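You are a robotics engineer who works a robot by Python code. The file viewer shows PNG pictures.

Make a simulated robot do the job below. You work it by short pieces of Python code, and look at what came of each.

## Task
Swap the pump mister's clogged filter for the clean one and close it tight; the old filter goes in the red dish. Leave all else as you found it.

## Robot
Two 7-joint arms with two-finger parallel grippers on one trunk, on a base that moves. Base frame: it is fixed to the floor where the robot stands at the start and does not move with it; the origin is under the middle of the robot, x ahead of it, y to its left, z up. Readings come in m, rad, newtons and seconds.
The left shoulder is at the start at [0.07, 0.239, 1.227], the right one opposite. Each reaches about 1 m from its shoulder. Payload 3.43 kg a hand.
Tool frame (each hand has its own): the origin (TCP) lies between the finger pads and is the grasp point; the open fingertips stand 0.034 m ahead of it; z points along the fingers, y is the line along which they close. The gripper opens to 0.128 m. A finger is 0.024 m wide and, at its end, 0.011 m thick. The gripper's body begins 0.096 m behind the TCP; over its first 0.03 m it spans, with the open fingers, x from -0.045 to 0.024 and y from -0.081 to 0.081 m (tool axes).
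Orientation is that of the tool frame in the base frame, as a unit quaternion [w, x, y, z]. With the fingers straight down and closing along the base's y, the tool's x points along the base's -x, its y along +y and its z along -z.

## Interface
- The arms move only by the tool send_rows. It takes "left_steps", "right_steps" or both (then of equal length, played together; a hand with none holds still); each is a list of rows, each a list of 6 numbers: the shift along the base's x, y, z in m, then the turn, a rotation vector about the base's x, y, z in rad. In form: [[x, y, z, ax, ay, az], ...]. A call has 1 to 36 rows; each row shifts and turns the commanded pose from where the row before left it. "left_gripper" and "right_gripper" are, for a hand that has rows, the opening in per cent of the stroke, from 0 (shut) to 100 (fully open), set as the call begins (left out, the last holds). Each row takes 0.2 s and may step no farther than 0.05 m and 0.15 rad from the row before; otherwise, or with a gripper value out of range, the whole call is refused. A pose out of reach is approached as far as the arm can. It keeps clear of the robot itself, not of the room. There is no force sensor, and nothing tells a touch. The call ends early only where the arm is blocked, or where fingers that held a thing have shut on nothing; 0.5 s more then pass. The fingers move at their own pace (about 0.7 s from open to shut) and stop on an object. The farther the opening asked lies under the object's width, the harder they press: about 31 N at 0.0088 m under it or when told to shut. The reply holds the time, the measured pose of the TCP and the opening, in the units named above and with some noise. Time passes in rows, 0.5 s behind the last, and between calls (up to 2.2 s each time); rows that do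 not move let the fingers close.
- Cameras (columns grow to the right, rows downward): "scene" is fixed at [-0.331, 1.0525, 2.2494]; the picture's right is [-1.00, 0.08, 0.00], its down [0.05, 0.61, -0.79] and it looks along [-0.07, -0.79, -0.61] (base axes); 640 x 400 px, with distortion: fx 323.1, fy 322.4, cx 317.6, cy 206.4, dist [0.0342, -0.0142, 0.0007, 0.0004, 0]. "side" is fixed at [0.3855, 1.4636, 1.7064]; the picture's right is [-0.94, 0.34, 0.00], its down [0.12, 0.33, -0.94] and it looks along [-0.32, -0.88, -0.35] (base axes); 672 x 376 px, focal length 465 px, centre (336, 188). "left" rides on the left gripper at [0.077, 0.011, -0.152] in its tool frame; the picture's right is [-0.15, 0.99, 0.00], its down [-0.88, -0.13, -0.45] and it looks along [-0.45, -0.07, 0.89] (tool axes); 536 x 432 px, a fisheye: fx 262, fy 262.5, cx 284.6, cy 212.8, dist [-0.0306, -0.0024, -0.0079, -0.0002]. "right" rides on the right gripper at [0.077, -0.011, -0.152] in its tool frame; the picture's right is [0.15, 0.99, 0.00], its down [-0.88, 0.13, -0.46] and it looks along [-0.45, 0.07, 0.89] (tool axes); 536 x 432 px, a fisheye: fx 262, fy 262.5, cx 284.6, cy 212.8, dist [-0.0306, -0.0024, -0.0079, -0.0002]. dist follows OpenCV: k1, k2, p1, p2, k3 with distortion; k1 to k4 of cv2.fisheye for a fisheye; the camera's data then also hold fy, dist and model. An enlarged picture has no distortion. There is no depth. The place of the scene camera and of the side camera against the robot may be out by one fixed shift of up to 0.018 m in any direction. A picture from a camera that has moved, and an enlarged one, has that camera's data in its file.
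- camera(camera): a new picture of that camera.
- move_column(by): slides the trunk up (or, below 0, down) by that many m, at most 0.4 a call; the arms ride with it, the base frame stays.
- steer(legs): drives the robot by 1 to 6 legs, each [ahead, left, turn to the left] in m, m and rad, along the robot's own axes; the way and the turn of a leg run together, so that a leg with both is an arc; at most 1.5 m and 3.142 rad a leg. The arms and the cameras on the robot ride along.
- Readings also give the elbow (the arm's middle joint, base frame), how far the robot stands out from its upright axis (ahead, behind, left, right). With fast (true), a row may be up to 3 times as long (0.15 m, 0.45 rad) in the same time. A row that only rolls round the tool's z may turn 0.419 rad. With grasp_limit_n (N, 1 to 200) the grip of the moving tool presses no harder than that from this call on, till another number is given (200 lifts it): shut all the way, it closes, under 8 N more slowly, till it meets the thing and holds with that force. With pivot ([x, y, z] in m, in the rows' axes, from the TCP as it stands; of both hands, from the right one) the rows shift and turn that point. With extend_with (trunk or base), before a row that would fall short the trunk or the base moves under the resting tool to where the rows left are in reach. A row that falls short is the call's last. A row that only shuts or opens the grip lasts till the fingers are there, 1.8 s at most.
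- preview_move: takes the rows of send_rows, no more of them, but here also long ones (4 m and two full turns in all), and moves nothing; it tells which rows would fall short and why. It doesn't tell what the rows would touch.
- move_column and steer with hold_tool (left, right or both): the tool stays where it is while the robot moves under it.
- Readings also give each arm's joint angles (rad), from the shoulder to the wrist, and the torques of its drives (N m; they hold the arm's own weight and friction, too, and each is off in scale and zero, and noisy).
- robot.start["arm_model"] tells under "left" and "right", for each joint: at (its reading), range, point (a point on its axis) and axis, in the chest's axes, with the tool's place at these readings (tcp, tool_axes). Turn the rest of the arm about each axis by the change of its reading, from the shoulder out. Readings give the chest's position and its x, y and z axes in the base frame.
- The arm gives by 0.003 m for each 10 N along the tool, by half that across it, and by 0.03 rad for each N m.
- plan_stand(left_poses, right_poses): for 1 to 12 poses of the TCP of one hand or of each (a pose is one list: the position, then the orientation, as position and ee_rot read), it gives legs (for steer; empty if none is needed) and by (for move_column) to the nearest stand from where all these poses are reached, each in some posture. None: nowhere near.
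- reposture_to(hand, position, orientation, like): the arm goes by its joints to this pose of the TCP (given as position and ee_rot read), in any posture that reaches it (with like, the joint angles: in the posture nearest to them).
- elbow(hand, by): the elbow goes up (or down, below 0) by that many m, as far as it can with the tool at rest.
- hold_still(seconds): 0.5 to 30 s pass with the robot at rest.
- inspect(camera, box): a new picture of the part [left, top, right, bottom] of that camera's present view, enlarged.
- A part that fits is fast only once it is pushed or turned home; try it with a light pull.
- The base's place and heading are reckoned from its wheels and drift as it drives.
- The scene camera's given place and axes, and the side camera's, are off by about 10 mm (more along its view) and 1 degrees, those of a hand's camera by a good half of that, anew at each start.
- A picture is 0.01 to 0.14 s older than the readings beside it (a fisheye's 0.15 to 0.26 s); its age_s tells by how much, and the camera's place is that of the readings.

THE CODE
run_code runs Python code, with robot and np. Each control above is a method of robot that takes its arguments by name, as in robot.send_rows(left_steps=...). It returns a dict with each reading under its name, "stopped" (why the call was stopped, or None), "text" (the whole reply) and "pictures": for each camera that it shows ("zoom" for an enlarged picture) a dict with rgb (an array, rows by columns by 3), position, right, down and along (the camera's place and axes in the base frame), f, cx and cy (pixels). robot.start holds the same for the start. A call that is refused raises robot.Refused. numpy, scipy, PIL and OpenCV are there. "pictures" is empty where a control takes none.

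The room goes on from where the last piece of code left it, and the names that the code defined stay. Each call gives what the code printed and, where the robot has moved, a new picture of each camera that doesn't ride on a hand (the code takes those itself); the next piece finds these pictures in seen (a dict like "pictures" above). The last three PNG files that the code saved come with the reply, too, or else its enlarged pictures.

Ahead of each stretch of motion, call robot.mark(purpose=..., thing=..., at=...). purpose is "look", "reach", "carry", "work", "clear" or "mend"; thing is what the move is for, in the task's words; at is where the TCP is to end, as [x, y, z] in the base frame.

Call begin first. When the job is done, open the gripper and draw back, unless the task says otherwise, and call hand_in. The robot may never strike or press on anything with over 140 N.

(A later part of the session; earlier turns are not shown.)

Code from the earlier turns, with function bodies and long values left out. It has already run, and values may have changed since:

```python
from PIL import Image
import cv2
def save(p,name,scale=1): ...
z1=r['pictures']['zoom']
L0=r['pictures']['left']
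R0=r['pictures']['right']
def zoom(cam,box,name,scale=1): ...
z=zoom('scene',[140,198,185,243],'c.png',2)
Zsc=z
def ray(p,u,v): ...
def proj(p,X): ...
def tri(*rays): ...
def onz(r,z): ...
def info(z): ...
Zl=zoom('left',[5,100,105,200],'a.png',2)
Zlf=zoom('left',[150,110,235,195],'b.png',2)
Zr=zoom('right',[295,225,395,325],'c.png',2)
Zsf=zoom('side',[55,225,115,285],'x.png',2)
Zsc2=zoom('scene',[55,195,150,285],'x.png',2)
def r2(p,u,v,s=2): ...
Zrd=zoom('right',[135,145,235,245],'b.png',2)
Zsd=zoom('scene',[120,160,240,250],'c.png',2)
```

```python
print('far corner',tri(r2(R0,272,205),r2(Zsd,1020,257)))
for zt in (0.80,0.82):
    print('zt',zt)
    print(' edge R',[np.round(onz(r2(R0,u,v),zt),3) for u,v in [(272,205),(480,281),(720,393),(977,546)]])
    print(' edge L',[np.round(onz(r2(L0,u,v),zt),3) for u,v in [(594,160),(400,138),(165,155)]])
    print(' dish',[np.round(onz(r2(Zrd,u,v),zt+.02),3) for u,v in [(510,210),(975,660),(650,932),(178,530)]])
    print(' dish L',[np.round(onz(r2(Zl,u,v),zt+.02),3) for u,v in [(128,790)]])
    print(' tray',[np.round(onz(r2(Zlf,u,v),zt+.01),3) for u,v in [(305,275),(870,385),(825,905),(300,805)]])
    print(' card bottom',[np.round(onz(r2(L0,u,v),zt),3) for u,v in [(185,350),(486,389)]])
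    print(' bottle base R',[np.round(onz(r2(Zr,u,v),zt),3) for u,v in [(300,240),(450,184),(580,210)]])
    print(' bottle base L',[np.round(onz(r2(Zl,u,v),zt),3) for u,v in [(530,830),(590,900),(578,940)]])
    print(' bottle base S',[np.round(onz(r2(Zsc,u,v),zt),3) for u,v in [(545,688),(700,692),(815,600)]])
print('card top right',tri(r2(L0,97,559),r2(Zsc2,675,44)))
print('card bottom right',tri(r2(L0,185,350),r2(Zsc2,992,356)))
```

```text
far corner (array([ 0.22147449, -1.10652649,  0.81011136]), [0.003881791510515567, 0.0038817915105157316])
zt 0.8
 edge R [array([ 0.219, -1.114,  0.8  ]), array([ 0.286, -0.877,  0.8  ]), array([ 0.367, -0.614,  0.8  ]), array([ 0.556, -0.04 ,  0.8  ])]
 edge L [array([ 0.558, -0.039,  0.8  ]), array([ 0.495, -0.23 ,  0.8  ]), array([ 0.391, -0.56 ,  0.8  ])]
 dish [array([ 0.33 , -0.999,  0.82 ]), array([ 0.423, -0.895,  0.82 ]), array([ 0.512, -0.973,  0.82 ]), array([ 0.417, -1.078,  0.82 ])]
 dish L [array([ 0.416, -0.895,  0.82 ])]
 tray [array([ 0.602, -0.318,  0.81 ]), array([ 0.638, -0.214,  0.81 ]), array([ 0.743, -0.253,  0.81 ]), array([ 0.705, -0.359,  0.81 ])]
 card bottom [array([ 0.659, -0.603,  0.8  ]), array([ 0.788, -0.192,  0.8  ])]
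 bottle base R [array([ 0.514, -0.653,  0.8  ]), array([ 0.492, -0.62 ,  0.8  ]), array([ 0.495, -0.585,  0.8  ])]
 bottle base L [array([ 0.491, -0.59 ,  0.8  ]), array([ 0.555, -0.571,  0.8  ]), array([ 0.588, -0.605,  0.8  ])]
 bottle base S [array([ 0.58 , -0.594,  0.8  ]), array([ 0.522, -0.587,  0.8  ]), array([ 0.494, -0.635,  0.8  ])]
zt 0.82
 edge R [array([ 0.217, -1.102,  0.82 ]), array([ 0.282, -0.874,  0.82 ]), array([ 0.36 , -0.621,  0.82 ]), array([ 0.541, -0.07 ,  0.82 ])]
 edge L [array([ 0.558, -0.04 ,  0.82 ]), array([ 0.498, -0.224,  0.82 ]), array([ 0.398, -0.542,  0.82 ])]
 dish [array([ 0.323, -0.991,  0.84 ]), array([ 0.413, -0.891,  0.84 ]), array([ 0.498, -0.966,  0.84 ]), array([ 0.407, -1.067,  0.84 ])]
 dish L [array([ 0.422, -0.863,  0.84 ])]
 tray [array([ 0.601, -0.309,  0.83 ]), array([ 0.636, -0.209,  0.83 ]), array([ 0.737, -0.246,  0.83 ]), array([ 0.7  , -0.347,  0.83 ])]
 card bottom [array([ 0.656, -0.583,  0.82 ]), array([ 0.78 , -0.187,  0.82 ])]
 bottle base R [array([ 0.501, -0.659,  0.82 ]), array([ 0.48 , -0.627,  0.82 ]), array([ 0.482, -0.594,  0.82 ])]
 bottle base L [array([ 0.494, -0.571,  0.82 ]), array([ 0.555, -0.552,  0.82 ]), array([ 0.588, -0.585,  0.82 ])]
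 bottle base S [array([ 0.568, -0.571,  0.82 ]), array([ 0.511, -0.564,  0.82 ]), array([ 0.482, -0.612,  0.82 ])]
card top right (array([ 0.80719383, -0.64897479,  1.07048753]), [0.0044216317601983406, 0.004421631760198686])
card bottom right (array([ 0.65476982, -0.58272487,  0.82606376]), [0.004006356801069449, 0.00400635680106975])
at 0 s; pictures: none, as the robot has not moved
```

```python
from scipy.spatial.transform import Rotation as Rot
from scipy.optimize import least_squares
H=-0.305
U=np.array([np.cos(H),np.sin(H),0]);V=np.array([-np.sin(H),np.cos(H),0]);Z=np.array([0,0,1.])
B=np.array([0.538,-0.615,0])
def q2R(q): return Rot.from_quat([q[1],q[2],q[3],q[0]]).as_matrix()
def R2q(R): q=Rot.from_matrix(R).as_quat(); return [q[3],q[0],q[1],q[2]]
def Rdown(psi): return Rot.from_euler('z',psi).as_matrix()@np.diag([-1.,1,-1])
def Rside(h,t):
    z=np.array([np.cos(h)*np.cos(t),np.sin(h)*np.cos(t),-np.sin(t)]); x=np.array([np.cos(h)*np.sin(t),np.sin(h)*np.sin(t),np.cos(t)])
    return np.stack([x,np.cross(z,x),z],1)
def circ(c,r,z,n=90):
    a=np.linspace(0,2*np.pi,n); return np.stack([c[0]+r*np.cos(a),c[1]+r*np.sin(a),np.full(n,z)],1)
def overlay(p,curves,name,s=2):
    im=cv2.resize(np.asarray(p['rgb']).astype(np.uint8),None,fx=s,fy=s,interpolation=cv2.INTER_CUBIC)
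    for c in curves:
        uv=(proj(p,c)+.5)*s-.5
        if len(uv)==1: cv2.drawMarker(im,tuple(int(round(x)) for x in uv[0]),(0,255,255),cv2.MARKER_CROSS,12,1)
        else: cv2.polylines(im,[np.round(np.clip(uv,-1e4,1e4)*16).astype(np.int32)],False,(0,255,255),1,cv2.LINE_AA,4)
    Image.fromarray(im).save(name)
c=onz(r2(Zsc,486,127),1.032); print(c)
overlay(Zsc,[circ(c,0.0145,1.032),circ(c,0.0145,1.02),circ(c,0.0135,1.006),circ(c,0.031,0.982),circ(c,0.031,0.955),circ(c,0.052,0.803),circ(c,0.052,0.915)],'a.png')
c2=onz(r2(Zlf,455,686),0.882); print(c2)
overlay(Zlf,[circ(c2,0.0225,0.882),circ(c2,0.0145,0.882),circ(c2,0.0225,0.87),circ(c2,0.018,0.805)],'b.png')
RL=Rside(H-np.radians(58),np.radians(10))
lp=[list(B+Z*0.88)+R2q(RL)]
rp=[list(B+Z*0.99)+R2q(Rdown(H)),list(B+Z*1.13)+R2q(Rdown(H)),[0.672,-0.286,0.9]+R2q(Rdown(H)),[0.421,-0.986,0.9]+R2q(Rdown(H))]
print(robot.plan_stand(left_poses=lp,right_poses=rp)['text'])
print(B-0.55*U+0.17*V)
```

```text
[ 0.54347958 -0.6292899   1.032     ]
[ 0.66996672 -0.28277848  0.882     ]
legs: [[0.075, -0.225, 0.0]]
by: 0.0
[ 0.06443402 -0.28768477  0.        ]
at 0 s; pictures: scene, side, a.png, b.png
```

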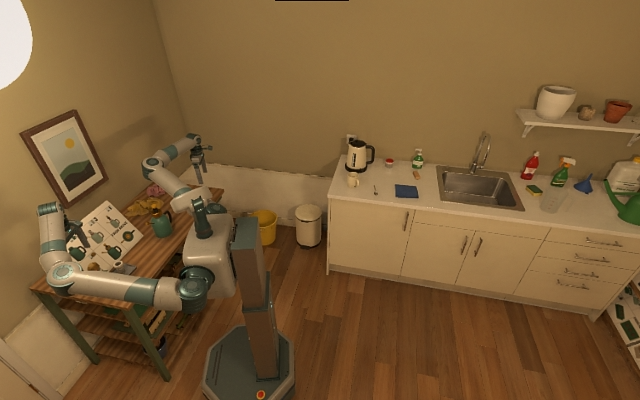

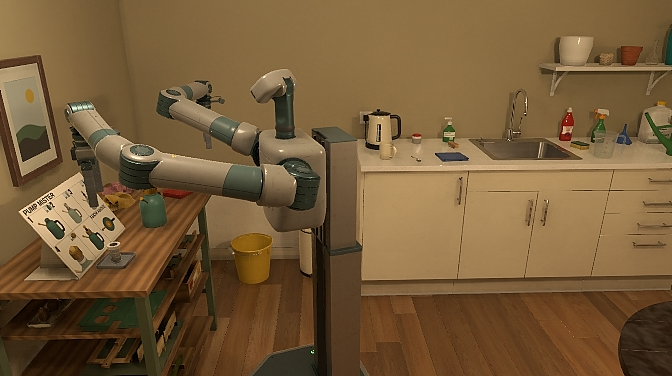

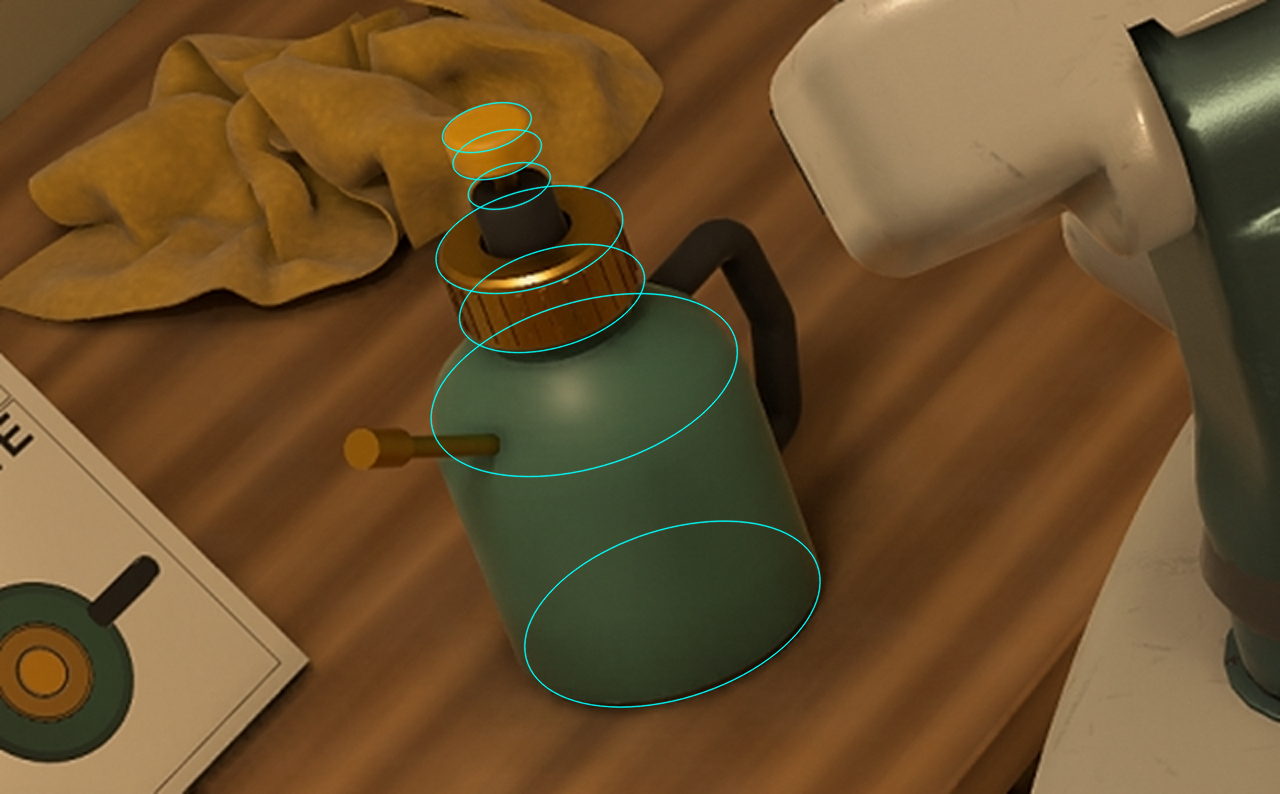

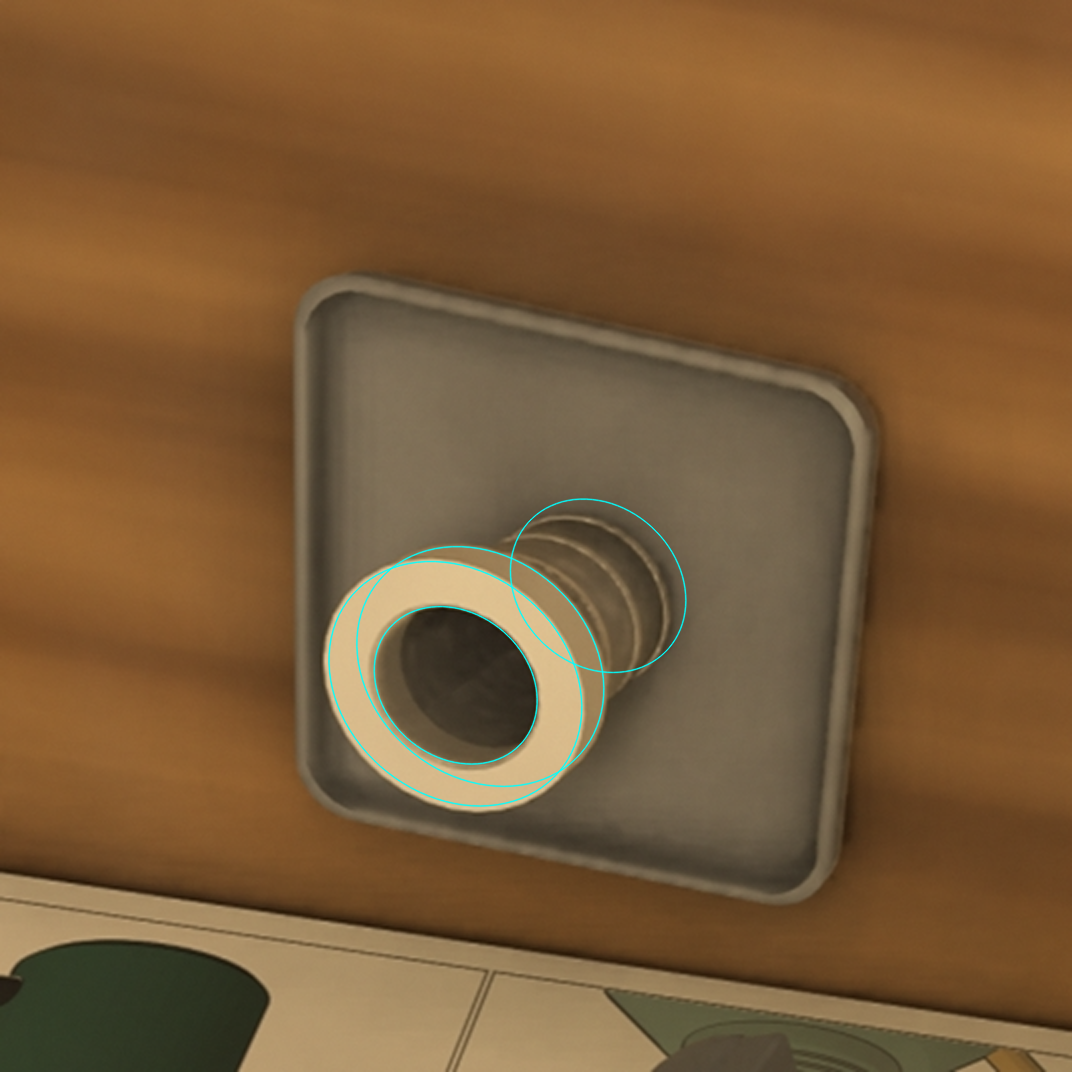

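```python
for i in range(4):
    r=robot.camera(camera='left'); print({k:r[k] for k in r if k not in('pictures','text')}) if i==0 else None
    p=r['pictures']['left']; print(p['position'],p['along'],p['right'])
print(robot.start['left_position'],robot.start['left_ee_rot'])
print([m for m in dir(robot) if not m.startswith('_')])
r=robot.preview_move(left_steps=[[0,0,-0.01,0,0,0]]); print(r['text']); print(r.keys())
```

```text
{'stopped': None, 'taken': ''}
[ 0.5753 -0.0661  1.3397] [ 0.45   -0.0646 -0.8908] [1.434e-01 9.897e-01 5.000e-04]
[ 0.5753 -0.0661  1.3397] [ 0.45   -0.0646 -0.8908] [1.434e-01 9.897e-01 5.000e-04]
[ 0.5753 -0.0661  1.3397] [ 0.45   -0.0646 -0.8908] [1.434e-01 9.897e-01 5.000e-04]
[ 0.5753 -0.0661  1.3397] [ 0.45   -0.0646 -0.8908] [1.434e-01 9.897e-01 5.000e-04]
[0.654, -0.0783, 1.1872] [0.0, 0.0, 1.0, -0.001]
['Refused', 'start']
every row is in reach
dict_keys(['stopped', 'text', 'every row is in reach', 'pictures'])
at 0 s; pictures: scene, side
```

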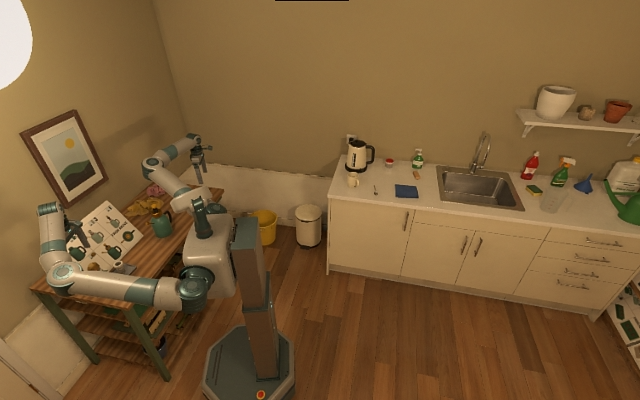

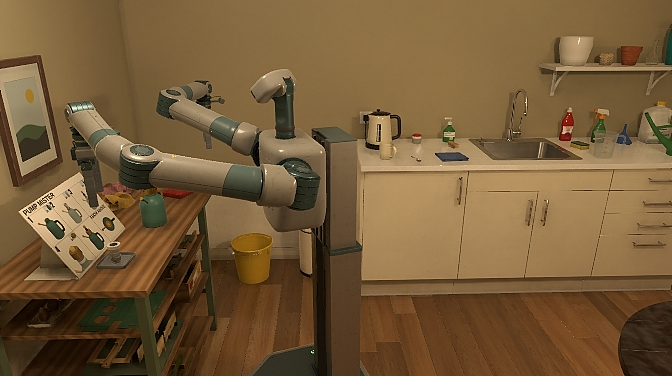

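```python
AM=robot.start['arm_model']
def fk(h,q,cp,cR,pts=False):
    m=AM[h]; R=np.eye(3); t=np.zeros(3); P=[];A=[]
    for i in range(7):
        a=np.array(m['axis'][i],float); a/=np.linalg.norm(a); p=np.array(m['point'][i])
        P.append(cR@(R@p+t)+cp); A.append(cR@R@a)
        Ri=Rot.from_rotvec(a*(q[i]-m['at'][i])).as_matrix()
        t=R@(p-Ri@p)+t; R=R@Ri
    T=np.array(m['tool_axes']).T
    pos=cR@(R@np.array(m['tcp'])+t)+cp; Ro=cR@R@T
    return (pos,Ro,np.array(P),np.array(A)) if pts else (pos,Ro)
def jac(h,q,cp,cR):
    pos,Ro,P,A=fk(h,q,cp,cR,True)
    return np.vstack([np.cross(A,pos-P).T,A.T])
def ikpath(h,q,cp,cR,p1,R1,n=40):
    q=np.array(q,float); p0,R0_=fk(h,q,cp,cR); w=Rot.from_matrix(R1@R0_.T).as_rotvec(); rg=np.array(AM[h]['range'])
    for s in np.linspace(0,1,n)[1:]:
        pt=p0+(p1-p0)*s; Rt=Rot.from_rotvec(w*s).as_matrix()@R0_
        qq=q.copy()
        def f(x):
            p,R=fk(h,x,cp,cR); return np.r_[(p-pt)*10,Rot.from_matrix(R@Rt.T).as_rotvec()*3,(x-qq)*0.02]
        q=least_squares(f,np.clip(q,rg[:,0]+.051,rg[:,1]-.051),bounds=(rg[:,0]+.05,rg[:,1]-.05),max_nfev=8).x
    p,R,P,A=fk(h,q,cp,cR,True)
    return q,np.linalg.norm(p-p1),P
def uvz(P): P=np.atleast_2d(P)-B; return np.round(np.stack([P@U,P@V,P[:,2]],1),3).tolist()
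for D,v0,hd in [(0.57,0.15,H)]:
    base=B-D*U+v0*V; cp=base+Z*1.227; cR=Rot.from_euler('z',hd).as_matrix()
    q=robot.start['left_joint angles']
    for p in (B+Z*0.88-RL[:,2]*0.14,B+Z*0.88):
        q,e,P=ikpath('left',q,cp,cR,p,RL,15); print('L',np.round(q,2),round(e,4),uvz(P[[3,5]]))
    q=robot.start['right_joint angles']
    for p in (B+Z*1.12,B+Z*.99,B-0.2*V+Z*0.84,np.array([0.421,-0.986,0.9]),B+Z*1.12,np.array([0.67,-0.283,1.1]),np.array([0.67,-0.283,0.89])):
        q,e,P=ikpath('right',q,cp,cR,p,Rdown(H),10); print('R',np.round(q,2),round(e,4),uvz(P[[3,5]]))
```

```text
L [ 0.18  0.44 -0.7   2.16  0.7  -0.58  2.95] 0.0 [[-0.408, 0.556, 0.842], [-0.196, 0.314, 0.945]]
L [ 0.34  0.17 -0.79  1.82  0.64 -0.54  2.9 ] 0.0 [[-0.341, 0.44, 0.833], [-0.123, 0.197, 0.921]]
R [ 2.33 -0.35  2.52  1.58  0.87  1.31  2.43] 0.094 [[-0.191, 0.044, 1.491], [0.067, -0.132, 1.36]]
R [ 2.11 -0.35  2.52  1.65  1.06  1.13  2.26] 0.0969 [[-0.141, 0.043, 1.415], [0.064, -0.141, 1.218]]
R [ 1.88 -0.25  2.52  1.77  1.34  0.69  1.88] 0.0 [[-0.097, 0.0, 1.331], [0.0, -0.2, 1.076]]
R [1.89 0.06 2.3  1.55 1.13 0.88 1.82] 0.0 [[-0.093, -0.137, 1.341], [-0.0, -0.389, 1.136]]
R [ 2.33 -0.35  2.52  1.58  0.87  1.31  2.43] 0.094 [[-0.191, 0.044, 1.491], [0.067, -0.132, 1.36]]
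R [ 1.72 -0.35  2.52  0.1   1.03  1.77  2.95] 0.1895 [[-0.097, 0.043, 1.265], [0.217, 0.159, 1.313]]
R [ 1.36 -0.35  2.52  0.08  1.02  1.44  2.95] 0.1643 [[-0.111, 0.043, 1.117], [0.2, 0.161, 1.054]]
at 0 s; pictures: none, as the robot has not moved
```

```python
rng=np.random.default_rng(0)
def iksols(h,cp,cR,pt,Rt,n=25,free7=False):
    rg=np.array(AM[h]['range']); out=[]
    for k in range(n):
        x0=rng.uniform(rg[:,0]+.1,rg[:,1]-.1)
        q=x0
        for it in range(40):
            p,R=fk(h,q,cp,cR); e=np.r_[pt-p,Rot.from_matrix(Rt@R.T).as_rotvec()]
            if np.linalg.norm(e)<1e-3: break
            J=jac(h,q,cp,cR); dq=J.T@np.linalg.solve(J@J.T+1e-3*np.eye(6),e); dq*=min(1,.5/np.abs(dq).max())
            q=np.clip(q+dq,rg[:,0]+.03,rg[:,1]-.03)
        if np.linalg.norm(e)<1e-3: out.append(q)
    return sorted(out,key=lambda q:q[2])
base=B-0.57*U+0.15*V; cp=base+Z*1.227; cR=Rot.from_euler('z',H).as_matrix()
for name,h,p,R in [('R collar','right',B+Z*.99,Rdown(H)),('R filter','right',np.array([0.67,-0.283,0.89]),Rdown(H)),('L hold','left',B+Z*.88,RL)]:
    print(name)
    for q in iksols(h,cp,cR,p,R): print('  ',np.round(q,2),uvz(fk(h,q,cp,cR,True)[2][3]))
```

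```text
R collar
   [ 2.2   0.31 -2.54  1.87 -1.02  0.79 -2.12] [[-0.155, -0.2, 1.451]]
   [ 1.37  0.6  -1.31  1.87 -1.68  1.76 -1.9 ] [[-0.139, -0.302, 1.165]]
   [ 1.23  0.55 -1.1   1.87 -1.77  1.92 -1.93] [[-0.142, -0.287, 1.117]]
   [ 1.18  0.53 -1.03  1.87 -1.81  1.98 -1.94] [[-0.143, -0.279, 1.1]]
R filter
   [ 1.75 -0.36 -2.26  1.03 -0.97  1.05 -1.97] [[-0.116, 0.089, 1.277]]
   [ 1.73 -0.35 -2.23  1.04  2.13 -1.07  1.19] [[-0.114, 0.085, 1.273]]
   [ 1.69 -0.32 -2.14  1.04  2.02 -1.12  1.22] [[-0.108, 0.075, 1.26]]
   [ 1.62 -0.29 -2.01  1.03  1.86 -1.21  1.26] [[-0.102, 0.063, 1.235]]
   [ 1.39 -0.23 -1.59  1.04  1.41 -1.5   1.28] [[-0.102, 0.044, 1.155]]
   [ 1.27 -0.25 -1.37  1.03 -1.96  1.64 -1.91] [[-0.113, 0.048, 1.114]]
   [ 1.2  -0.26 -1.25  1.04  1.05 -1.72  1.2 ] [[-0.122, 0.053, 1.092]]
   [ 1.08 -0.32 -1.03  1.03 -2.35  1.84 -2.04] [[-0.144, 0.072, 1.057]]
L hold
   [ 1.45  0.16 -2.36  1.82 -0.79 -0.92 -0.77] [[-0.084, 0.439, 1.155]]
   [ 1.45  0.17 -2.35  1.82 -0.79 -0.92 -0.78] [[-0.084, 0.44, 1.153]]
   [ 1.43  0.18 -2.33  1.82  2.35  0.9   2.34] [[-0.086, 0.445, 1.148]]
   [ 1.41  0.2  -2.3   1.82  2.35  0.88  2.31] [[-0.089, 0.453, 1.14]]
   [ 1.14  0.35 -1.91  1.82 -0.71 -0.62 -1.24] [[-0.133, 0.511, 1.047]]
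   [ 1.03  0.38 -1.75  1.82 -0.62 -0.53 -1.44] [[-0.157, 0.522, 1.011]]
   [ 0.99  0.39 -1.7   1.82 -0.58 -0.5  -1.52] [[-0.165, 0.524, 0.999]]
   [ 0.8   0.39 -1.45  1.82  2.83  0.41  1.19] [[-0.207, 0.524, 0.947]]
   [ 0.8   0.39 -1.45  1.82  2.83  0.41  1.19] [[-0.207, 0.524, 0.947]]
   [ 0.8   0.39 -1.45  1.82  2.83  0.41  1.19] [[-0.207, 0.524, 0.947]]
   [ 0.43  0.25 -0.94  1.82 -2.65  0.46  0.02] [[-0.31, 0.471, 0.852]]
   [ 0.29  0.12 -0.72  1.82 -2.45  0.6  -0.37] [[-0.358, 0.421, 0.824]]
   [ 0.2  -0.01 -0.55  1.82  0.77 -0.73  2.53] [[-0.393, 0.37, 0.813]]
   [ 0.11 -0.18 -0.36  1.82 -2.35  0.9  -0.84] [[-0.426, 0.302, 0.814]]
   [ 0.1  -0.22 -0.32  1.82 -2.35  0.93 -0.89] [[-0.432, 0.288, 0.817]]
   [ 0.06 -0.37 -0.17  1.82  0.76 -1.07  2.09] [[-0.448, 0.231, 0.833]]
   [ 0.06 -0.37 -0.17  1.82  0.76 -1.07  2.09] [[-0.448, 0.231, 0.833]]
   [ 0.06 -0.37 -0.17  1.82  0.76 -1.07  2.09] [[-0.448, 0.231, 0.833]]
at 0 s; pictures: none, as the robot has not moved
```

```python
for base,hd in [(np.array([0.05,-0.25,0]),0.0),(np.array([0.06,-0.24,0]),-0.15)]:
    cp=base+Z*1.227; cR=Rot.from_euler('z',hd).as_matrix(); print('=====',uvz(base),hd)
    for name,h,p,R in [('R above','right',B+Z*1.13,Rdown(H)),('R collar','right',B+Z*.99,Rdown(H)),('R filter','right',np.array([0.67,-0.283,0.89]),Rdown(H)),('R filter hi','right',np.array([0.67,-0.283,1.1]),Rdown(H)),('R dish','right',np.array([0.421,-0.986,0.9]),Rdown(H)),('L hold','left',B+Z*.88,RL)]:
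        print(name); s=iksols(h,cp,cR,p,R,30)
        for q in s[::max(1,len(s)//5)]: print('  ',np.round(q,2),uvz(fk(h,q,cp,cR,True)[2][3]))
```

```text
===== [[-0.575, 0.202, 0.0]] 0.0
R above
   [ 2.58  0.94 -2.54  2.04 -1.11  1.3  -2.08] [[-0.184, -0.273, 1.443]]
   [ 2.13  1.11 -1.9   2.04  1.87 -1.63  1.2 ] [[-0.151, -0.301, 1.337]]
   [ 1.76  1.13 -1.41  2.04 -1.34  1.82 -1.89] [[-0.132, -0.298, 1.275]]
   [-0.38  2.54  0.16  2.04  2.34 -0.93  0.78] [[-0.218, -0.184, 1.548]]
   [-0.42  2.4   0.31  2.04 -0.94  1.07 -2.23] [[-0.206, -0.225, 1.511]]
R collar
   [ 2.06  1.09 -2.21  2.11  1.67 -1.29  1.23] [[-0.138, -0.295, 1.316]]
   [ 1.42  1.16 -1.39  2.11 -1.6   1.63 -1.9 ] [[-0.139, -0.308, 1.205]]
   [ 0.89  1.02 -0.69  2.11  1.41 -1.98  1.21] [[-0.139, -0.28, 1.097]]
   [ 0.89  1.02 -0.69  2.11 -1.73  1.98 -1.93] [[-0.139, -0.28, 1.097]]
   [-0.78  2.24  0.46  2.11 -1.34  0.99 -1.96] [[-0.138, -0.251, 1.406]]
   [-0.79  2.23  0.49  2.11  1.79 -1.    1.18] [[-0.138, -0.254, 1.401]]
   [ 2.21 -0.29  2.43  2.11  1.21  0.77  2.07] [[-0.142, 0.199, 1.459]]
R filter
   [ 1.95  0.01 -2.54  1.53 -0.92  0.73 -1.82] [[-0.058, 0.131, 1.364]]
   [ 1.75  0.21 -2.15  1.53 -1.34  1.05 -1.63] [[-0.022, 0.063, 1.288]]
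   [ 1.52  0.3  -1.78  1.53 -1.61  1.35 -1.6 ] [[-0.015, 0.029, 1.202]]
   [ 1.38  0.31 -1.56  1.53 -1.75  1.52 -1.61] [[-0.02, 0.022, 1.15]]
   [ 1.    0.19 -0.95  1.53 -2.2   1.96 -1.8 ] [[-0.073, 0.053, 1.015]]
R filter hi
   [ 1.96  0.28 -1.88  1.53  1.96 -1.4   1.46] [[-0.041, 0.028, 1.38]]
   [ 1.56  0.28 -1.26  1.53 -1.59  1.88 -1.6 ] [[-0.014, 0.036, 1.235]]
   [ 1.48  0.25 -1.13  1.53  1.46 -1.98  1.54] [[-0.016, 0.047, 1.206]]
   [ 1.48  0.25 -1.13  1.53 -1.68  1.98 -1.6 ] [[-0.016, 0.047, 1.206]]
   [ 1.48  0.25 -1.13  1.53 -1.68  1.98 -1.6 ] [[-0.016, 0.047, 1.206]]
   [ 1.48  0.25 -1.13  1.53 -1.68  1.98 -1.6 ] [[-0.016, 0.047, 1.206]]
R dish
   [ 1.96  1.7  -2.16  1.56  1.53 -1.38  0.19] [[-0.331, -0.419, 1.202]]
   [ 1.37  1.67 -1.66  1.56  1.6  -1.29  0.19] [[-0.324, -0.418, 1.229]]
   [-0.84  2.38 -0.73  1.56 -2.83 -0.54 -0.96] [[-0.124, -0.23, 1.408]]
   [-0.18  1.11  0.53  1.56  1.09 -1.87  0.06] [[-0.328, -0.379, 1.051]]
   [1.19 0.33 1.5  1.56 1.93 1.75 1.6 ] [[-0.04, -0.057, 1.086]]
   [2.19 0.67 2.33 1.56 0.64 0.61 1.94] [[-0.095, -0.195, 1.396]]
L hold
   [ 0.93 -0.04 -1.66  1.49 -0.32 -0.28 -1.84] [[-0.245, 0.509, 0.972]]
   [ 0.75 -0.04 -1.42  1.49 -2.83  0.27  0.44] [[-0.288, 0.492, 0.92]]
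   [ 0.75 -0.04 -1.42  1.49 -2.83  0.27  0.44] [[-0.288, 0.492, 0.92]]
   [ 0.69 -0.06 -1.33  1.49  0.49 -0.31 -2.97] [[-0.304, 0.482, 0.904]]
   [ 0.46 -0.15 -1.03  1.49  0.8  -0.5   2.69] [[-0.364, 0.427, 0.86]]
   [ 0.21 -0.37 -0.65  1.49 -2.33  0.8  -0.93] [[-0.431, 0.319, 0.849]]
===== [[-0.569, 0.214, 0.0]] -0.15
R above
   [ 2.51  0.71 -2.54  1.95 -0.99  1.16 -2.21] [[-0.209, -0.237, 1.485]]
   [ 1.86  0.95 -1.58  1.95 -1.32  1.72 -1.96] [[-0.156, -0.294, 1.309]]
   [ 1.53  0.91 -1.13  1.95  1.72 -1.96  1.23] [[-0.134, -0.281, 1.233]]
   [ 1.51  0.9  -1.1   1.95  1.71 -1.98  1.23] [[-0.133, -0.279, 1.229]]
   [-0.9   2.26  1.04  1.96 -1.18  1.44 -2.06] [[-0.183, -0.282, 1.399]]
R collar
   [ 2.23  0.74 -2.54  2.02  1.86 -0.96  1.11] [[-0.153, -0.239, 1.41]]
   [ 2.23  0.74 -2.54  2.02 -1.29  0.96 -2.03] [[-0.153, -0.238, 1.41]]
   [ 2.03  0.88 -2.21  2.02 -1.42  1.2  -1.97] [[-0.153, -0.278, 1.342]]
   [ 1.34  0.96 -1.28  2.02  1.5  -1.72  1.19] [[-0.153, -0.298, 1.178]]
   [ 1.26  0.94 -1.17  2.02 -1.67  1.78 -1.95] [[-0.153, -0.294, 1.158]]
   [ 1.04  0.86 -0.85  2.02  1.39 -1.98  1.16] [[-0.154, -0.273, 1.098]]
   [-0.87  2.45  0.53  2.02 -1.24  0.9  -2.06] [[-0.153, -0.224, 1.427]]
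R filter
   [ 1.86 -0.06 -2.36  1.43 -1.04  0.87 -1.82] [[-0.066, 0.104, 1.331]]
   [ 1.56  0.12 -1.85  1.43 -1.54  1.29 -1.68] [[-0.041, 0.037, 1.216]]
   [ 1.51  0.13 -1.77  1.43 -1.6   1.36 -1.68] [[-0.041, 0.033, 1.197]]
R filter hi
   [ 2.18 -0.   -2.24  1.43  2.36 -1.13  1.18] [[-0.114, 0.074, 1.458]]
   [ 2.    0.1  -1.94  1.43 -1.09  1.34 -1.8 ] [[-0.076, 0.04, 1.397]]
   [ 1.74  0.14 -1.53  1.43  1.73 -1.65  1.45] [[-0.046, 0.028, 1.303]]
   [ 1.6   0.12 -1.32  1.43 -1.57  1.82 -1.68] [[-0.041, 0.035, 1.252]]
   [ 1.49  0.08 -1.15  1.43 -1.71  1.97 -1.69] [[-0.043, 0.05, 1.21]]
R dish
   [ 2.15  1.41 -2.54  1.49  1.7  -1.19  0.17] [[-0.316, -0.41, 1.256]]
   [ 1.34  1.47 -1.57  1.49 -1.57  1.34 -2.96] [[-0.329, -0.416, 1.212]]
   [ 0.62  1.43 -0.73  1.49 -1.68  1.46 -2.97] [[-0.335, -0.415, 1.176]]
   [-0.84  2.33 -0.38  1.49  2.83 -0.59 -0.45] [[-0.188, -0.288, 1.398]]
   [ 0.29  1.    0.19  1.49  0.93 -1.98 -0.03] [[-0.316, -0.354, 1.021]]
   [1.25 0.18 1.47 1.49 1.9  1.7  1.66] [[-0.06, -0.058, 1.102]]
L hold
   [ 1.11  0.06 -1.87  1.6  -0.62 -0.52 -1.32] [[-0.165, 0.515, 1.028]]
   [ 0.75  0.08 -1.4   1.6  -0.01 -0.36 -2.37] [[-0.248, 0.511, 0.917]]
   [ 0.61  0.04 -1.21  1.6  -2.82  0.38  0.27] [[-0.287, 0.49, 0.882]]
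   [ 0.58  0.03 -1.17  1.6   0.38 -0.4  -2.97] [[-0.296, 0.484, 0.875]]
   [ 0.46 -0.03 -1.02  1.6   0.57 -0.47  2.97] [[-0.331, 0.455, 0.853]]
   [ 0.28 -0.18 -0.74  1.6  -2.43  0.66 -0.61] [[-0.389, 0.387, 0.833]]
at 0 s; pictures: none, as the robot has not moved
```

```python
sh=np.array([0.05,-0.25,0])
pR=np.array(robot.start['right_position']); pL=np.array(robot.start['left_position'])
def prev(h,p0,R0_,wps):
    rows=[]
    for p,R in wps:
        rows.append(list(np.array(p)-p0)+list(Rot.from_matrix(R@R0_.T).as_rotvec())); p0=np.array(p);R0_=R
    t=robot.preview_move(**{h+'_steps':[[float(x) for x in r] for r in rows]})['text']; print(h,':',t); return t
F=np.array([0.67,-0.283,0])
prev('right',pR,Rdown(0),[(B-sh+Z*1.15,Rdown(0))])
prev('right',pR,Rdown(0),[(B-sh+Z*1.15,Rdown(0)),(B-sh+Z*0.99,Rdown(0))])
prev('right',pR,Rdown(0),[(B-sh+Z*1.15,Rdown(0)),(B-sh+Z*0.99,Rdown(0)),(B-sh+Z*0.99+0.1*V,Rdown(0))])
prev('left',pL,Rdown(0),[(B-sh+Z*.9-RL[:,2]*.15,RL),(B-sh+Z*.88,RL)])
cp=np.array(robot.start['chest position']); cR=np.eye(3)
q0=np.array(robot.start['right_joint angles'])
for q1 in ([2.1,1.11,-1.9,2.04,-1.27,1.63,0],[2.13,1.11,-1.9,2.04,1.87,-1.63,1.2],[-0.42,2.4,0.31,2.04,-0.94,1.07,0],[1.6,1.1,-1.2,2.04,1.8,-1.9,1.2]):
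    print([np.round(fk('right',q0+(np.array(q1)-q0)*s,cp,cR)[0],2).tolist() for s in np.linspace(0,1,7)])
```

```text
right : every row is in reach
right : every row is in reach
right : right hand would fall short: row 3 (row 3: the arm would meet the robot's body; short by 0.067 m and 0.0 rad; another posture of the arm reaches the last pose; with extend_with the robot looks for a place from which the rows are in reach)
left : every row is in reach
[[0.25, -0.79, 1.15], [0.03, -0.71, 1.34], [-0.03, -0.51, 1.51], [0.09, -0.3, 1.57], [0.29, -0.19, 1.49], [0.45, -0.23, 1.31], [0.49, -0.37, 1.11]]
[[0.25, -0.79, 1.15], [0.02, -0.87, 1.41], [-0.06, -0.68, 1.74], [0.11, -0.37, 1.9], [0.42, -0.17, 1.75], [0.59, -0.2, 1.41], [0.49, -0.37, 1.13]]
[[0.25, -0.79, 1.15], [-0.05, -0.74, 1.21], [-0.13, -0.59, 1.43], [0.03, -0.42, 1.59], [0.29, -0.33, 1.55], [0.46, -0.31, 1.35], [0.49, -0.37, 1.13]]
[[0.25, -0.79, 1.15], [0.04, -0.88, 1.37], [-0.02, -0.76, 1.69], [0.16, -0.49, 1.86], [0.44, -0.27, 1.74], [0.58, -0.24, 1.41], [0.49, -0.36, 1.13]]
at 0 s; pictures: scene, side
```

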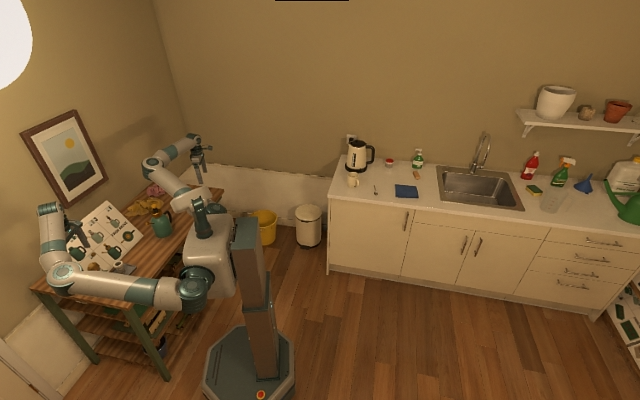

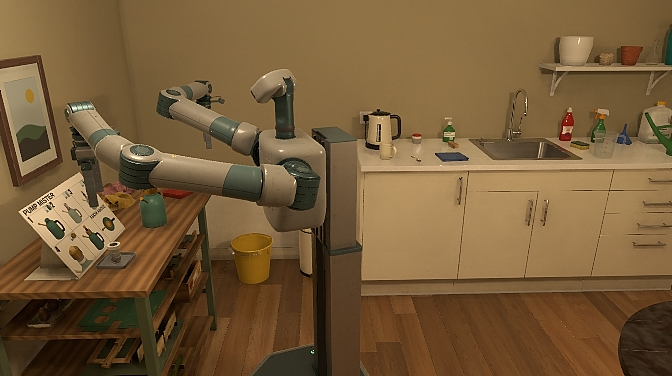

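```python
print('handle top bend',tri(r2(Zsc,730,238),r2(Zr,215,570)))
print('handle mid',tri(r2(Zsc,775,320),r2(Zr,155,390)))
def torobot(base,hd):
    Rb=Rot.from_euler('z',-hd).as_matrix()
    return lambda p,R:(Rb@(np.array(p)-base),Rb@R)
Dish=np.array([0.421,-0.986,0])
for (bu,bv,hd) in [(-0.6,-0.15,-0.5),(-0.58,-0.2,-0.4),(-0.6,-0.05,-0.6)]:
    base=B+bu*U+bv*V; T=torobot(base,hd); print('====',base,hd)
    RR=Rside(H+np.radians(72),np.radians(10))
    g=B+Z*.88-RR[:,2]*0.012
    prev('right',pR,Rdown(0),[T(g-RR[:,2]*.15+Z*.03,RR),T(g,RR)])
    print(np.round(Rot.from_matrix(T(g,RR)[1]@Rdown(0).T).as_rotvec(),2))
    prev('left',pL,Rdown(0),[T(B+Z*1.13,Rdown(hd)),T(B+Z*.99,Rdown(hd)),T(B+Z*1.13,Rdown(hd)),T(Dish+Z*1.1,Rdown(hd)),T(Dish+Z*.88,Rdown(hd)),T(Dish+Z*1.1,Rdown(hd)),T(F+Z*1.1,Rdown(hd)),T(F+Z*.88,Rdown(hd))])
    cp=base+Z*1.227; cR=Rot.from_euler('z',hd).as_matrix()
    q=robot.start['right_joint angles']
    for p in (g-RR[:,2]*.15+Z*.03,g):
        q,e,P=ikpath('right',q,cp,cR,p,RR,15); print('R',np.round(q,2),round(e,4),uvz(P[[3,5]]))
    q=robot.start['left_joint angles']
    for p in (B+Z*1.13,B+Z*.99,Dish+Z*1.1,Dish+Z*.88,F+Z*1.1,F+Z*.88):
        q,e,P=ikpath('left',q,cp,cR,p,Rdown(hd),8); print('L',np.round(q,2),round(e,4),uvz(P[[3,5]]))
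# wall at right: floor line
print([np.round(onz(r2(R0,u,v),0),2) for u,v in [(318,5),(245,150),(210,315)]])
```

```text
handle top bend (array([ 0.50602261, -0.69219662,  0.93122531]), [0.0015639640780665805, 0.0015639640780663864])
handle mid (array([ 0.50299949, -0.7010267 ,  0.88309498]), [0.0006481657111124104, 0.0006481657111126053])
==== [-0.07935215 -0.57790114  0.        ] -0.5
right : right hand would fall short: row 1, 2 (row 1: the arm would meet the robot's body; short by 0.211 m and 0.454 rad; another posture of the arm reaches the last pose; with extend_with the robot looks for a place from which the rows are in reach)
[ 1.16  1.03 -1.38]
left : every row is in reach
R [ 1.61 -0.35  2.52  1.74  1.87  1.96  2.95] 0.1851 [[-0.155, -0.347, 1.221], [-0.136, -0.549, 0.95]]
R [ 1.13 -0.35  2.52  0.91  2.26  1.89  2.95] 0.2205 [[-0.205, -0.338, 1.031], [-0.061, -0.424, 0.737]]
L [ 1.65  0.81 -1.3   1.86  1.72 -1.87  1.08] 0.0 [[-0.123, 0.297, 1.261], [0.0, 0.0, 1.366]]
L [ 1.43  0.85 -1.39  1.93  1.52 -1.68  1.07] 0.0 [[-0.131, 0.31, 1.192], [0.0, 0.0, 1.226]]
L [ 1.73 -0.06 -1.52  1.13  1.7  -1.68  1.2 ] 0.0 [[-0.089, -0.065, 1.296], [-0.0, -0.389, 1.336]]
L [ 1.44 -0.07 -1.69  1.13  1.5  -1.42  1.21] 0.0 [[-0.088, -0.067, 1.169], [-0.0, -0.389, 1.116]]
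L [ 1.87  1.34 -1.65  1.54  1.63 -1.79  0.2 ] 0.0 [[-0.289, 0.454, 1.262], [0.026, 0.356, 1.336]]
L [ 1.53  1.34 -1.83  1.54  1.57 -1.28  0.21] 0.0 [[-0.283, 0.452, 1.213], [0.026, 0.356, 1.116]]
==== [-0.07528987 -0.63159935  0.        ] -0.4
right : right hand would fall short: row 1, 2 (row 1: the arm would meet the robot's body; short by 0.204 m and 0.471 rad; another posture of the arm reaches the last pose; with extend_with the robot looks for a place from which the rows are in reach)
[ 1.22  0.98 -1.46]
left : every row is in reach
R [ 1.65 -0.35  2.52  1.86  1.88  1.96  2.95] 0.1892 [[-0.118, -0.352, 1.234], [-0.109, -0.559, 0.967]]
R [ 1.12 -0.35  2.52  0.94  2.31  1.9   2.95] 0.2211 [[-0.17, -0.347, 1.028], [-0.029, -0.424, 0.73]]
L [ 1.65  0.79 -1.3   1.87  1.73 -1.87  1.11] 0.0 [[-0.146, 0.287, 1.262], [0.0, 0.0, 1.366]]
L [ 1.44  0.83 -1.39  1.94  1.52 -1.68  1.09] 0.0 [[-0.155, 0.299, 1.191], [0.0, 0.0, 1.226]]
L [ 1.73 -0.06 -1.51  1.26  1.71 -1.67  1.33] 0.0001 [[-0.08, -0.063, 1.297], [-0.0, -0.389, 1.336]]
L [ 1.44 -0.06 -1.7   1.26  1.48 -1.42  1.34] 0.0 [[-0.078, -0.064, 1.168], [-0.0, -0.389, 1.116]]
L [ 1.82  1.26 -1.62  1.45  1.62 -1.78  0.19] 0.0 [[-0.299, 0.417, 1.266], [0.026, 0.356, 1.336]]
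L [ 1.48  1.26 -1.76  1.44  1.58 -1.3   0.19] 0.0 [[-0.294, 0.416, 1.206], [0.026, 0.356, 1.116]]
==== [-0.04932283 -0.48251644  0.        ] -0.6
right : right hand would fall short: row 1, 2 (row 1: joint 2, 3, 7 at its end (1 is at the shoulder); short by 0.153 m and 0.332 rad; another posture of the arm reaches the last pose; with extend_with the robot looks for a place from which the rows are in reach)
[ 1.09  1.07 -1.3 ]
left : every row is in reach
R [ 1.64 -0.35  2.52  1.74  1.83  1.96  2.95] 0.1431 [[-0.177, -0.29, 1.231], [-0.171, -0.495, 0.962]]
R [ 1.27 -0.35  2.52  1.16  2.09  1.96  2.95] 0.2107 [[-0.202, -0.283, 1.084], [-0.102, -0.424, 0.793]]
L [ 1.65  0.73 -1.3   1.86  1.73 -1.86  1.17] 0.0 [[-0.067, 0.315, 1.264], [0.0, 0.0, 1.366]]
L [ 1.44  0.76 -1.4   1.93  1.51 -1.68  1.16] 0.0 [[-0.073, 0.328, 1.191], [0.0, 0.0, 1.226]]
L [ 1.74 -0.22 -1.57  0.8   1.72 -1.67  1.02] 0.0002 [[-0.116, -0.073, 1.299], [0.0, -0.389, 1.336]]
L [ 1.44 -0.22 -1.72  0.79  1.57 -1.4   1.02] 0.0 [[-0.114, -0.076, 1.172], [-0.0, -0.389, 1.116]]
L [ 1.96  1.4  -1.73  1.76  1.68 -1.78  0.37] 0.0 [[-0.252, 0.533, 1.261], [0.026, 0.356, 1.336]]
L [ 1.63  1.39 -1.95  1.76  1.52 -1.26  0.38] 0.0 [[-0.244, 0.53, 1.221], [0.026, 0.356, 1.116]]
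[array([-0.31, -1.55,  0.  ]), array([ 0.12, -1.72,  0.  ]), array([ 0.62, -1.85,  0.  ])]
at 0 s; pictures: scene, side
```

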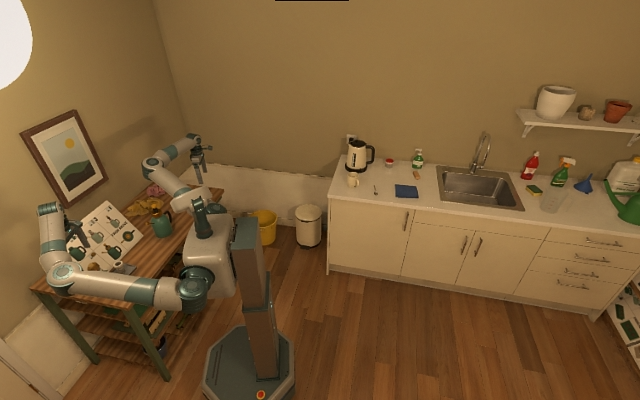

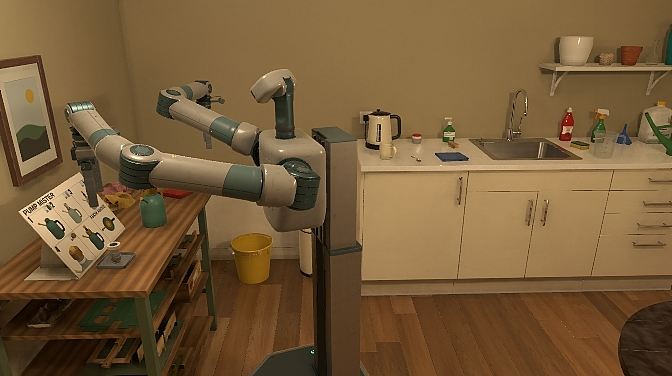

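```python
bu,bv,hd=-0.6,-0.15,-0.5
base=B+bu*U+bv*V; T=torobot(base,hd)
cp0=np.array([0,0,1.227]); I3=np.eye(3)
q0=np.array(robot.start['right_joint angles'])
print('final hold')
for q in iksols('right',cp0,I3,*T(g,RR),25)[::2]: print('  ',np.round(q,2),np.round(fk('right',q,cp0,I3,True)[2][3],2))
def dev(q0,q1):
    P=np.array([fk('right',q0+(q1-q0)*s,cp0,I3)[0] for s in np.linspace(0,1,15)])
    d=P[-1]-P[0]; s=np.clip((P-P[0])@d/(d@d),0,1)
    return np.linalg.norm(P-P[0]-s[:,None]*d,axis=1).max(),P[:,2].min(),P[:,0].max()
for (u,v,z,al,tl) in [(-0.17,-0.2,0.98,55,15),(-0.17,-0.3,1.0,35,20),(-0.17,-0.45,1.0,0,25)]:
    p,R=T(B+u*U+v*V+Z*z,Rside(H+np.radians(al),np.radians(tl))); print('--',np.round(p,3))
    for q in iksols('right',cp0,I3,p,R,30): 
        d=dev(q0,q)
        if d[0]<0.33: print('  ',np.round(q,2),np.round(d,3))
```

```text
final hold
   [ 1.16  0.18 -1.83  1.47  1.    0.18 -2.97] [ 0.45 -0.28  1.05]
   [ 1.03  0.2  -1.63  1.47 -0.25  0.11 -1.86] [ 0.43 -0.29  1.01]
   [ 0.94  0.2  -1.51  1.48 -0.95  0.17 -1.25] [ 0.41 -0.29  0.98]
   [ 0.48 -0.03 -0.74  1.47 -1.8   0.81 -0.99] [ 0.29 -0.2   0.86]
   [ 0.4  -0.13 -0.57  1.48  1.23 -0.96  2.1 ] [ 0.26 -0.17  0.85]
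   [ 0.3  -0.37 -0.23  1.47 -2.14  1.26 -1.21] [ 0.21 -0.07  0.86]
-- [0.432 0.034 0.98 ]
   [-0.01 -0.37  0.03  2.43 -2.28  1.75 -0.82] [0.313 0.98  0.472]
   [-0.01 -0.37  0.03  2.43 -2.28  1.75 -0.82] [0.313 0.98  0.472]
   [-0.01 -0.37  0.03  2.43 -2.28  1.75 -0.82] [0.313 0.98  0.472]
-- [ 0.451 -0.064  1.   ]
-- [ 0.48  -0.211  1.   ]
at 0 s; pictures: none, as the robot has not moved
```

```python
import time
def rodr(a,t):
    K=np.array([[0,-a[2],a[1]],[a[2],0,-a[0]],[-a[1],a[0],0]]); return np.eye(3)+np.sin(t)*K+(1-np.cos(t))*K@K
PRE={h:dict(a=[np.array(x)/np.linalg.norm(x) for x in AM[h]['axis']],p=np.array(AM[h]['point']),at=np.array(AM[h]['at']),tcp=np.array(AM[h]['tcp']),T=np.array(AM[h]['tool_axes']).T,rg=np.array(AM[h]['range'])) for h in AM}
def fkj(h,q):
    m=PRE[h]; R=np.eye(3); t=cp0.copy(); P=np.zeros((7,3));A=np.zeros((7,3))
    for i in range(7):
        P[i]=R@m['p'][i]+t; A[i]=R@m['a'][i]; R=R@rodr(m['a'][i],q[i]-m['at'][i]); t=P[i]-R@m['p'][i]
    pos=R@m['tcp']+t
    return pos,R@m['T'],np.vstack([np.cross(A,pos-P).T,A.T]),P
def follow(h,q,path):
    rg=PRE[h]['rg']; q=np.array(q,float); mm=9; Q=[]
    for p,R in path:
        for it in range(2):
            pos,Ro,J,P=fkj(h,q); E=R@Ro.T; e=np.r_[p-pos,0.5*np.array([E[2,1]-E[1,2],E[0,2]-E[2,0],E[1,0]-E[0,1]])]
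            q=q+J.T@np.linalg.solve(J@J.T+1e-4*np.eye(6),e)
        mm=min(mm,(q-rg[:,0]).min(),(rg[:,1]-q).min()); Q.append(q)
        if mm<-0.1: break
    return np.array(Q),mm
def slerp(R0_,R1,s): return Rot.from_rotvec(Rot.from_matrix(R1@R0_.T).as_rotvec()*s).as_matrix()@R0_
pI,RI=T(B-0.17*U-0.25*V+Z*0.98,Rside(H+np.radians(50),np.radians(15))); print(pI)
sols=iksols('right',cp0,I3,pI,RI,60)
cands=[]
for q1 in sols:
    path=[fkj('right',q0+(q1-q0)*s)[:2] for s in np.linspace(0,1,31)]
    Q,mm=follow('right',q0,path[1:])
    Ln=sum(np.linalg.norm(a[0]-b[0]) for a,b in zip(path,path[1:])); Rn=sum(Rot.from_matrix(a[1]@b[1].T).magnitude() for a,b in zip(path,path[1:]))
    print(np.round(q1,2),'len %.2f rot %.2f margin %.2f'%(Ln,Rn,mm),len(Q),np.round(Q[-1],2))
```

```text
[ 0.44122715 -0.01478516  0.98      ]
[ 1.7   0.59 -2.54  2.47 -0.83 -0.94 -1.01] len 2.19 rot 4.56 margin 0.05 30 [ 1.58  0.71 -2.36  2.47 -0.73 -0.82 -1.17]
[ 1.7   0.59 -2.54  2.47 -0.83 -0.94 -1.01] len 2.19 rot 4.56 margin 0.05 30 [ 1.58  0.71 -2.36  2.47 -0.73 -0.82 -1.17]
[ 1.7   0.59 -2.54  2.47 -0.83 -0.94 -1.01] len 2.19 rot 4.56 margin 0.05 30 [ 1.58  0.71 -2.36  2.47 -0.73 -0.82 -1.17]
[ 1.68  0.62 -2.5   2.47 -0.81 -0.91 -1.04] len 2.18 rot 4.55 margin 0.05 30 [ 1.58  0.71 -2.36  2.47 -0.73 -0.81 -1.18]
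[ 1.48  0.78 -2.22  2.47 -0.64 -0.73 -1.31] len 2.11 rot 4.53 margin 0.05 30 [ 1.53  0.74 -2.29  2.47 -0.69 -0.77 -1.24]
[ 1.44  0.8  -2.17  2.47 -0.61 -0.71 -1.36] len 2.10 rot 4.54 margin 0.05 30 [ 1.52  0.75 -2.28  2.47 -0.68 -0.76 -1.25]
[ 1.32  0.84 -2.02  2.47  2.64  0.65  1.63] len 2.02 rot 5.40 margin -0.13 27 [ 0.88  0.74 -1.06  2.37  2.99  0.56  0.88]
[ 1.3   0.85 -2.    2.47  2.66  0.64  1.6 ] len 2.02 rot 5.39 margin -0.15 27 [ 0.87  0.74 -1.05  2.37  3.01  0.57  0.86]
[ 1.27  0.86 -1.96  2.47  2.69  0.63  1.57] len 2.02 rot 5.38 margin -0.17 27 [ 0.86  0.74 -1.03  2.37  3.03  0.57  0.84]
[ 1.13  0.88 -1.79  2.47  2.83  0.59  1.38] len 2.00 rot 5.32 margin -0.11 25 [ 0.89  0.64 -0.75  2.31  2.98  0.6   0.7 ]
[ 1.13  0.88 -1.79  2.47  2.83  0.59  1.38] len 2.00 rot 5.32 margin -0.11 25 [ 0.89  0.64 -0.75  2.31  2.98  0.6   0.7 ]
[ 1.13  0.88 -1.79  2.47  2.83  0.59  1.38] len 2.00 rot 5.32 margin -0.11 25 [ 0.89  0.64 -0.75  2.31  2.98  0.6   0.7 ]
[ 1.13  0.88 -1.79  2.47  2.83  0.59  1.38] len 2.00 rot 5.32 margin -0.11 25 [ 0.89  0.64 -0.75  2.31  2.98  0.6   0.7 ]
[ 1.06  0.89 -1.69  2.47 -0.22 -0.57 -1.86] len 2.01 rot 4.75 margin 0.05 30 [ 1.39  0.82 -2.11  2.47 -0.57 -0.69 -1.42]
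[ 0.6   0.85 -1.14  2.47 -2.83  0.59  0.62] len 1.78 rot 4.19 margin 0.05 30 [ 0.49  0.81 -1.    2.47 -2.7   0.63  0.45]
[ 0.6   0.85 -1.14  2.47 -2.83  0.59  0.62] len 1.78 rot 4.19 margin 0.05 30 [ 0.49  0.81 -1.    2.47 -2.7   0.63  0.45]
[ 0.6   0.85 -1.14  2.47 -2.83  0.59  0.62] len 1.78 rot 4.19 margin 0.05 30 [ 0.49  0.81 -1.    2.47 -2.7   0.63  0.45]
[ 0.6   0.85 -1.14  2.47 -2.83  0.59  0.62] len 1.78 rot 4.19 margin 0.05 30 [ 0.49  0.81 -1.    2.47 -2.7   0.63  0.45]
[ 0.59  0.84 -1.13  2.47  0.32 -0.59 -2.54] len 1.92 rot 5.29 margin 0.05 30 [ 1.19  0.87 -1.86  2.47 -0.37 -0.61 -1.68]
[ 0.58  0.84 -1.11  2.47  0.34 -0.6  -2.56] len 1.91 rot 5.32 margin 0.05 30 [ 1.18  0.88 -1.85  2.47 -0.36 -0.6  -1.69]
[ 0.38  0.74 -0.85  2.47 -2.57  0.69  0.27] len 1.68 rot 4.03 margin 0.05 30 [ 0.27  0.66 -0.7   2.47 -2.45  0.77  0.1 ]
[ 0.31  0.7  -0.76  2.47  0.64 -0.74 -2.97] len 1.85 rot 5.78 margin 0.05 30 [ 1.05  0.89 -1.69  2.47 -0.22 -0.57 -1.87]
[ 0.31  0.7  -0.76  2.47  0.64 -0.74 -2.97] len 1.85 rot 5.78 margin 0.05 30 [ 1.05  0.89 -1.69  2.47 -0.22 -0.57 -1.87]
[ 0.18  0.55 -0.55  2.47 -2.35  0.88 -0.06] len 1.55 rot 3.88 margin 0.05 30 [ 0.07  0.35 -0.35  2.47 -2.25  1.08 -0.27]
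[ 0.16  0.52 -0.52  2.47 -2.33  0.91 -0.1 ] len 1.53 rot 3.86 margin 0.05 30 [ 0.05  0.31 -0.32  2.47 -2.24  1.12 -0.31]
[ 0.12  0.46 -0.45  2.47  0.84 -0.97  2.97] len 1.76 rot 5.73 margin -0.10 29 [ 0.93  0.93 -1.44  2.44  2.96  0.52  1.13]
[ 0.12  0.46 -0.45  2.47  0.84 -0.97  2.97] len 1.76 rot 5.73 margin -0.10 29 [ 0.93  0.93 -1.44  2.44  2.96  0.51  1.13]
[ 0.09  0.41 -0.4   2.47 -2.27  1.02 -0.22] len 1.47 rot 3.80 margin 0.05 30 [ 0.01  0.14 -0.18  2.47 -2.2   1.3  -0.45]
[-0.01 -0.06 -0.05  2.47 -2.19  1.49 -0.59] len 1.26 rot 3.65 margin -0.10 30 [ 0.04 -0.5   0.29  2.47 -2.28  1.93 -0.93]
[-0.01 -0.16  0.03  2.47 -2.2   1.6  -0.67] len 1.23 rot 3.63 margin -0.12 22 [ 0.76 -0.35  0.78  2.22 -1.4   2.12 -0.09]
[ 0.01 -0.37  0.18  2.47 -2.24  1.8  -0.83] len 1.17 rot 3.62 margin -0.14 19 [ 1.03 -0.33  1.02  2.12 -1.03  2.15  0.15]
[ 0.01 -0.37  0.18  2.47 -2.24  1.8  -0.83] len 1.17 rot 3.62 margin -0.14 19 [ 1.03 -0.33  1.02  2.12 -1.03  2.15  0.15]
[ 0.01 -0.37  0.18  2.47 -2.24  1.8  -0.83] len 1.17 rot 3.62 margin -0.14 19 [ 1.03 -0.33  1.02  2.12 -1.03  2.15  0.15]
at 0 s; pictures: none, as the robot has not moved
```

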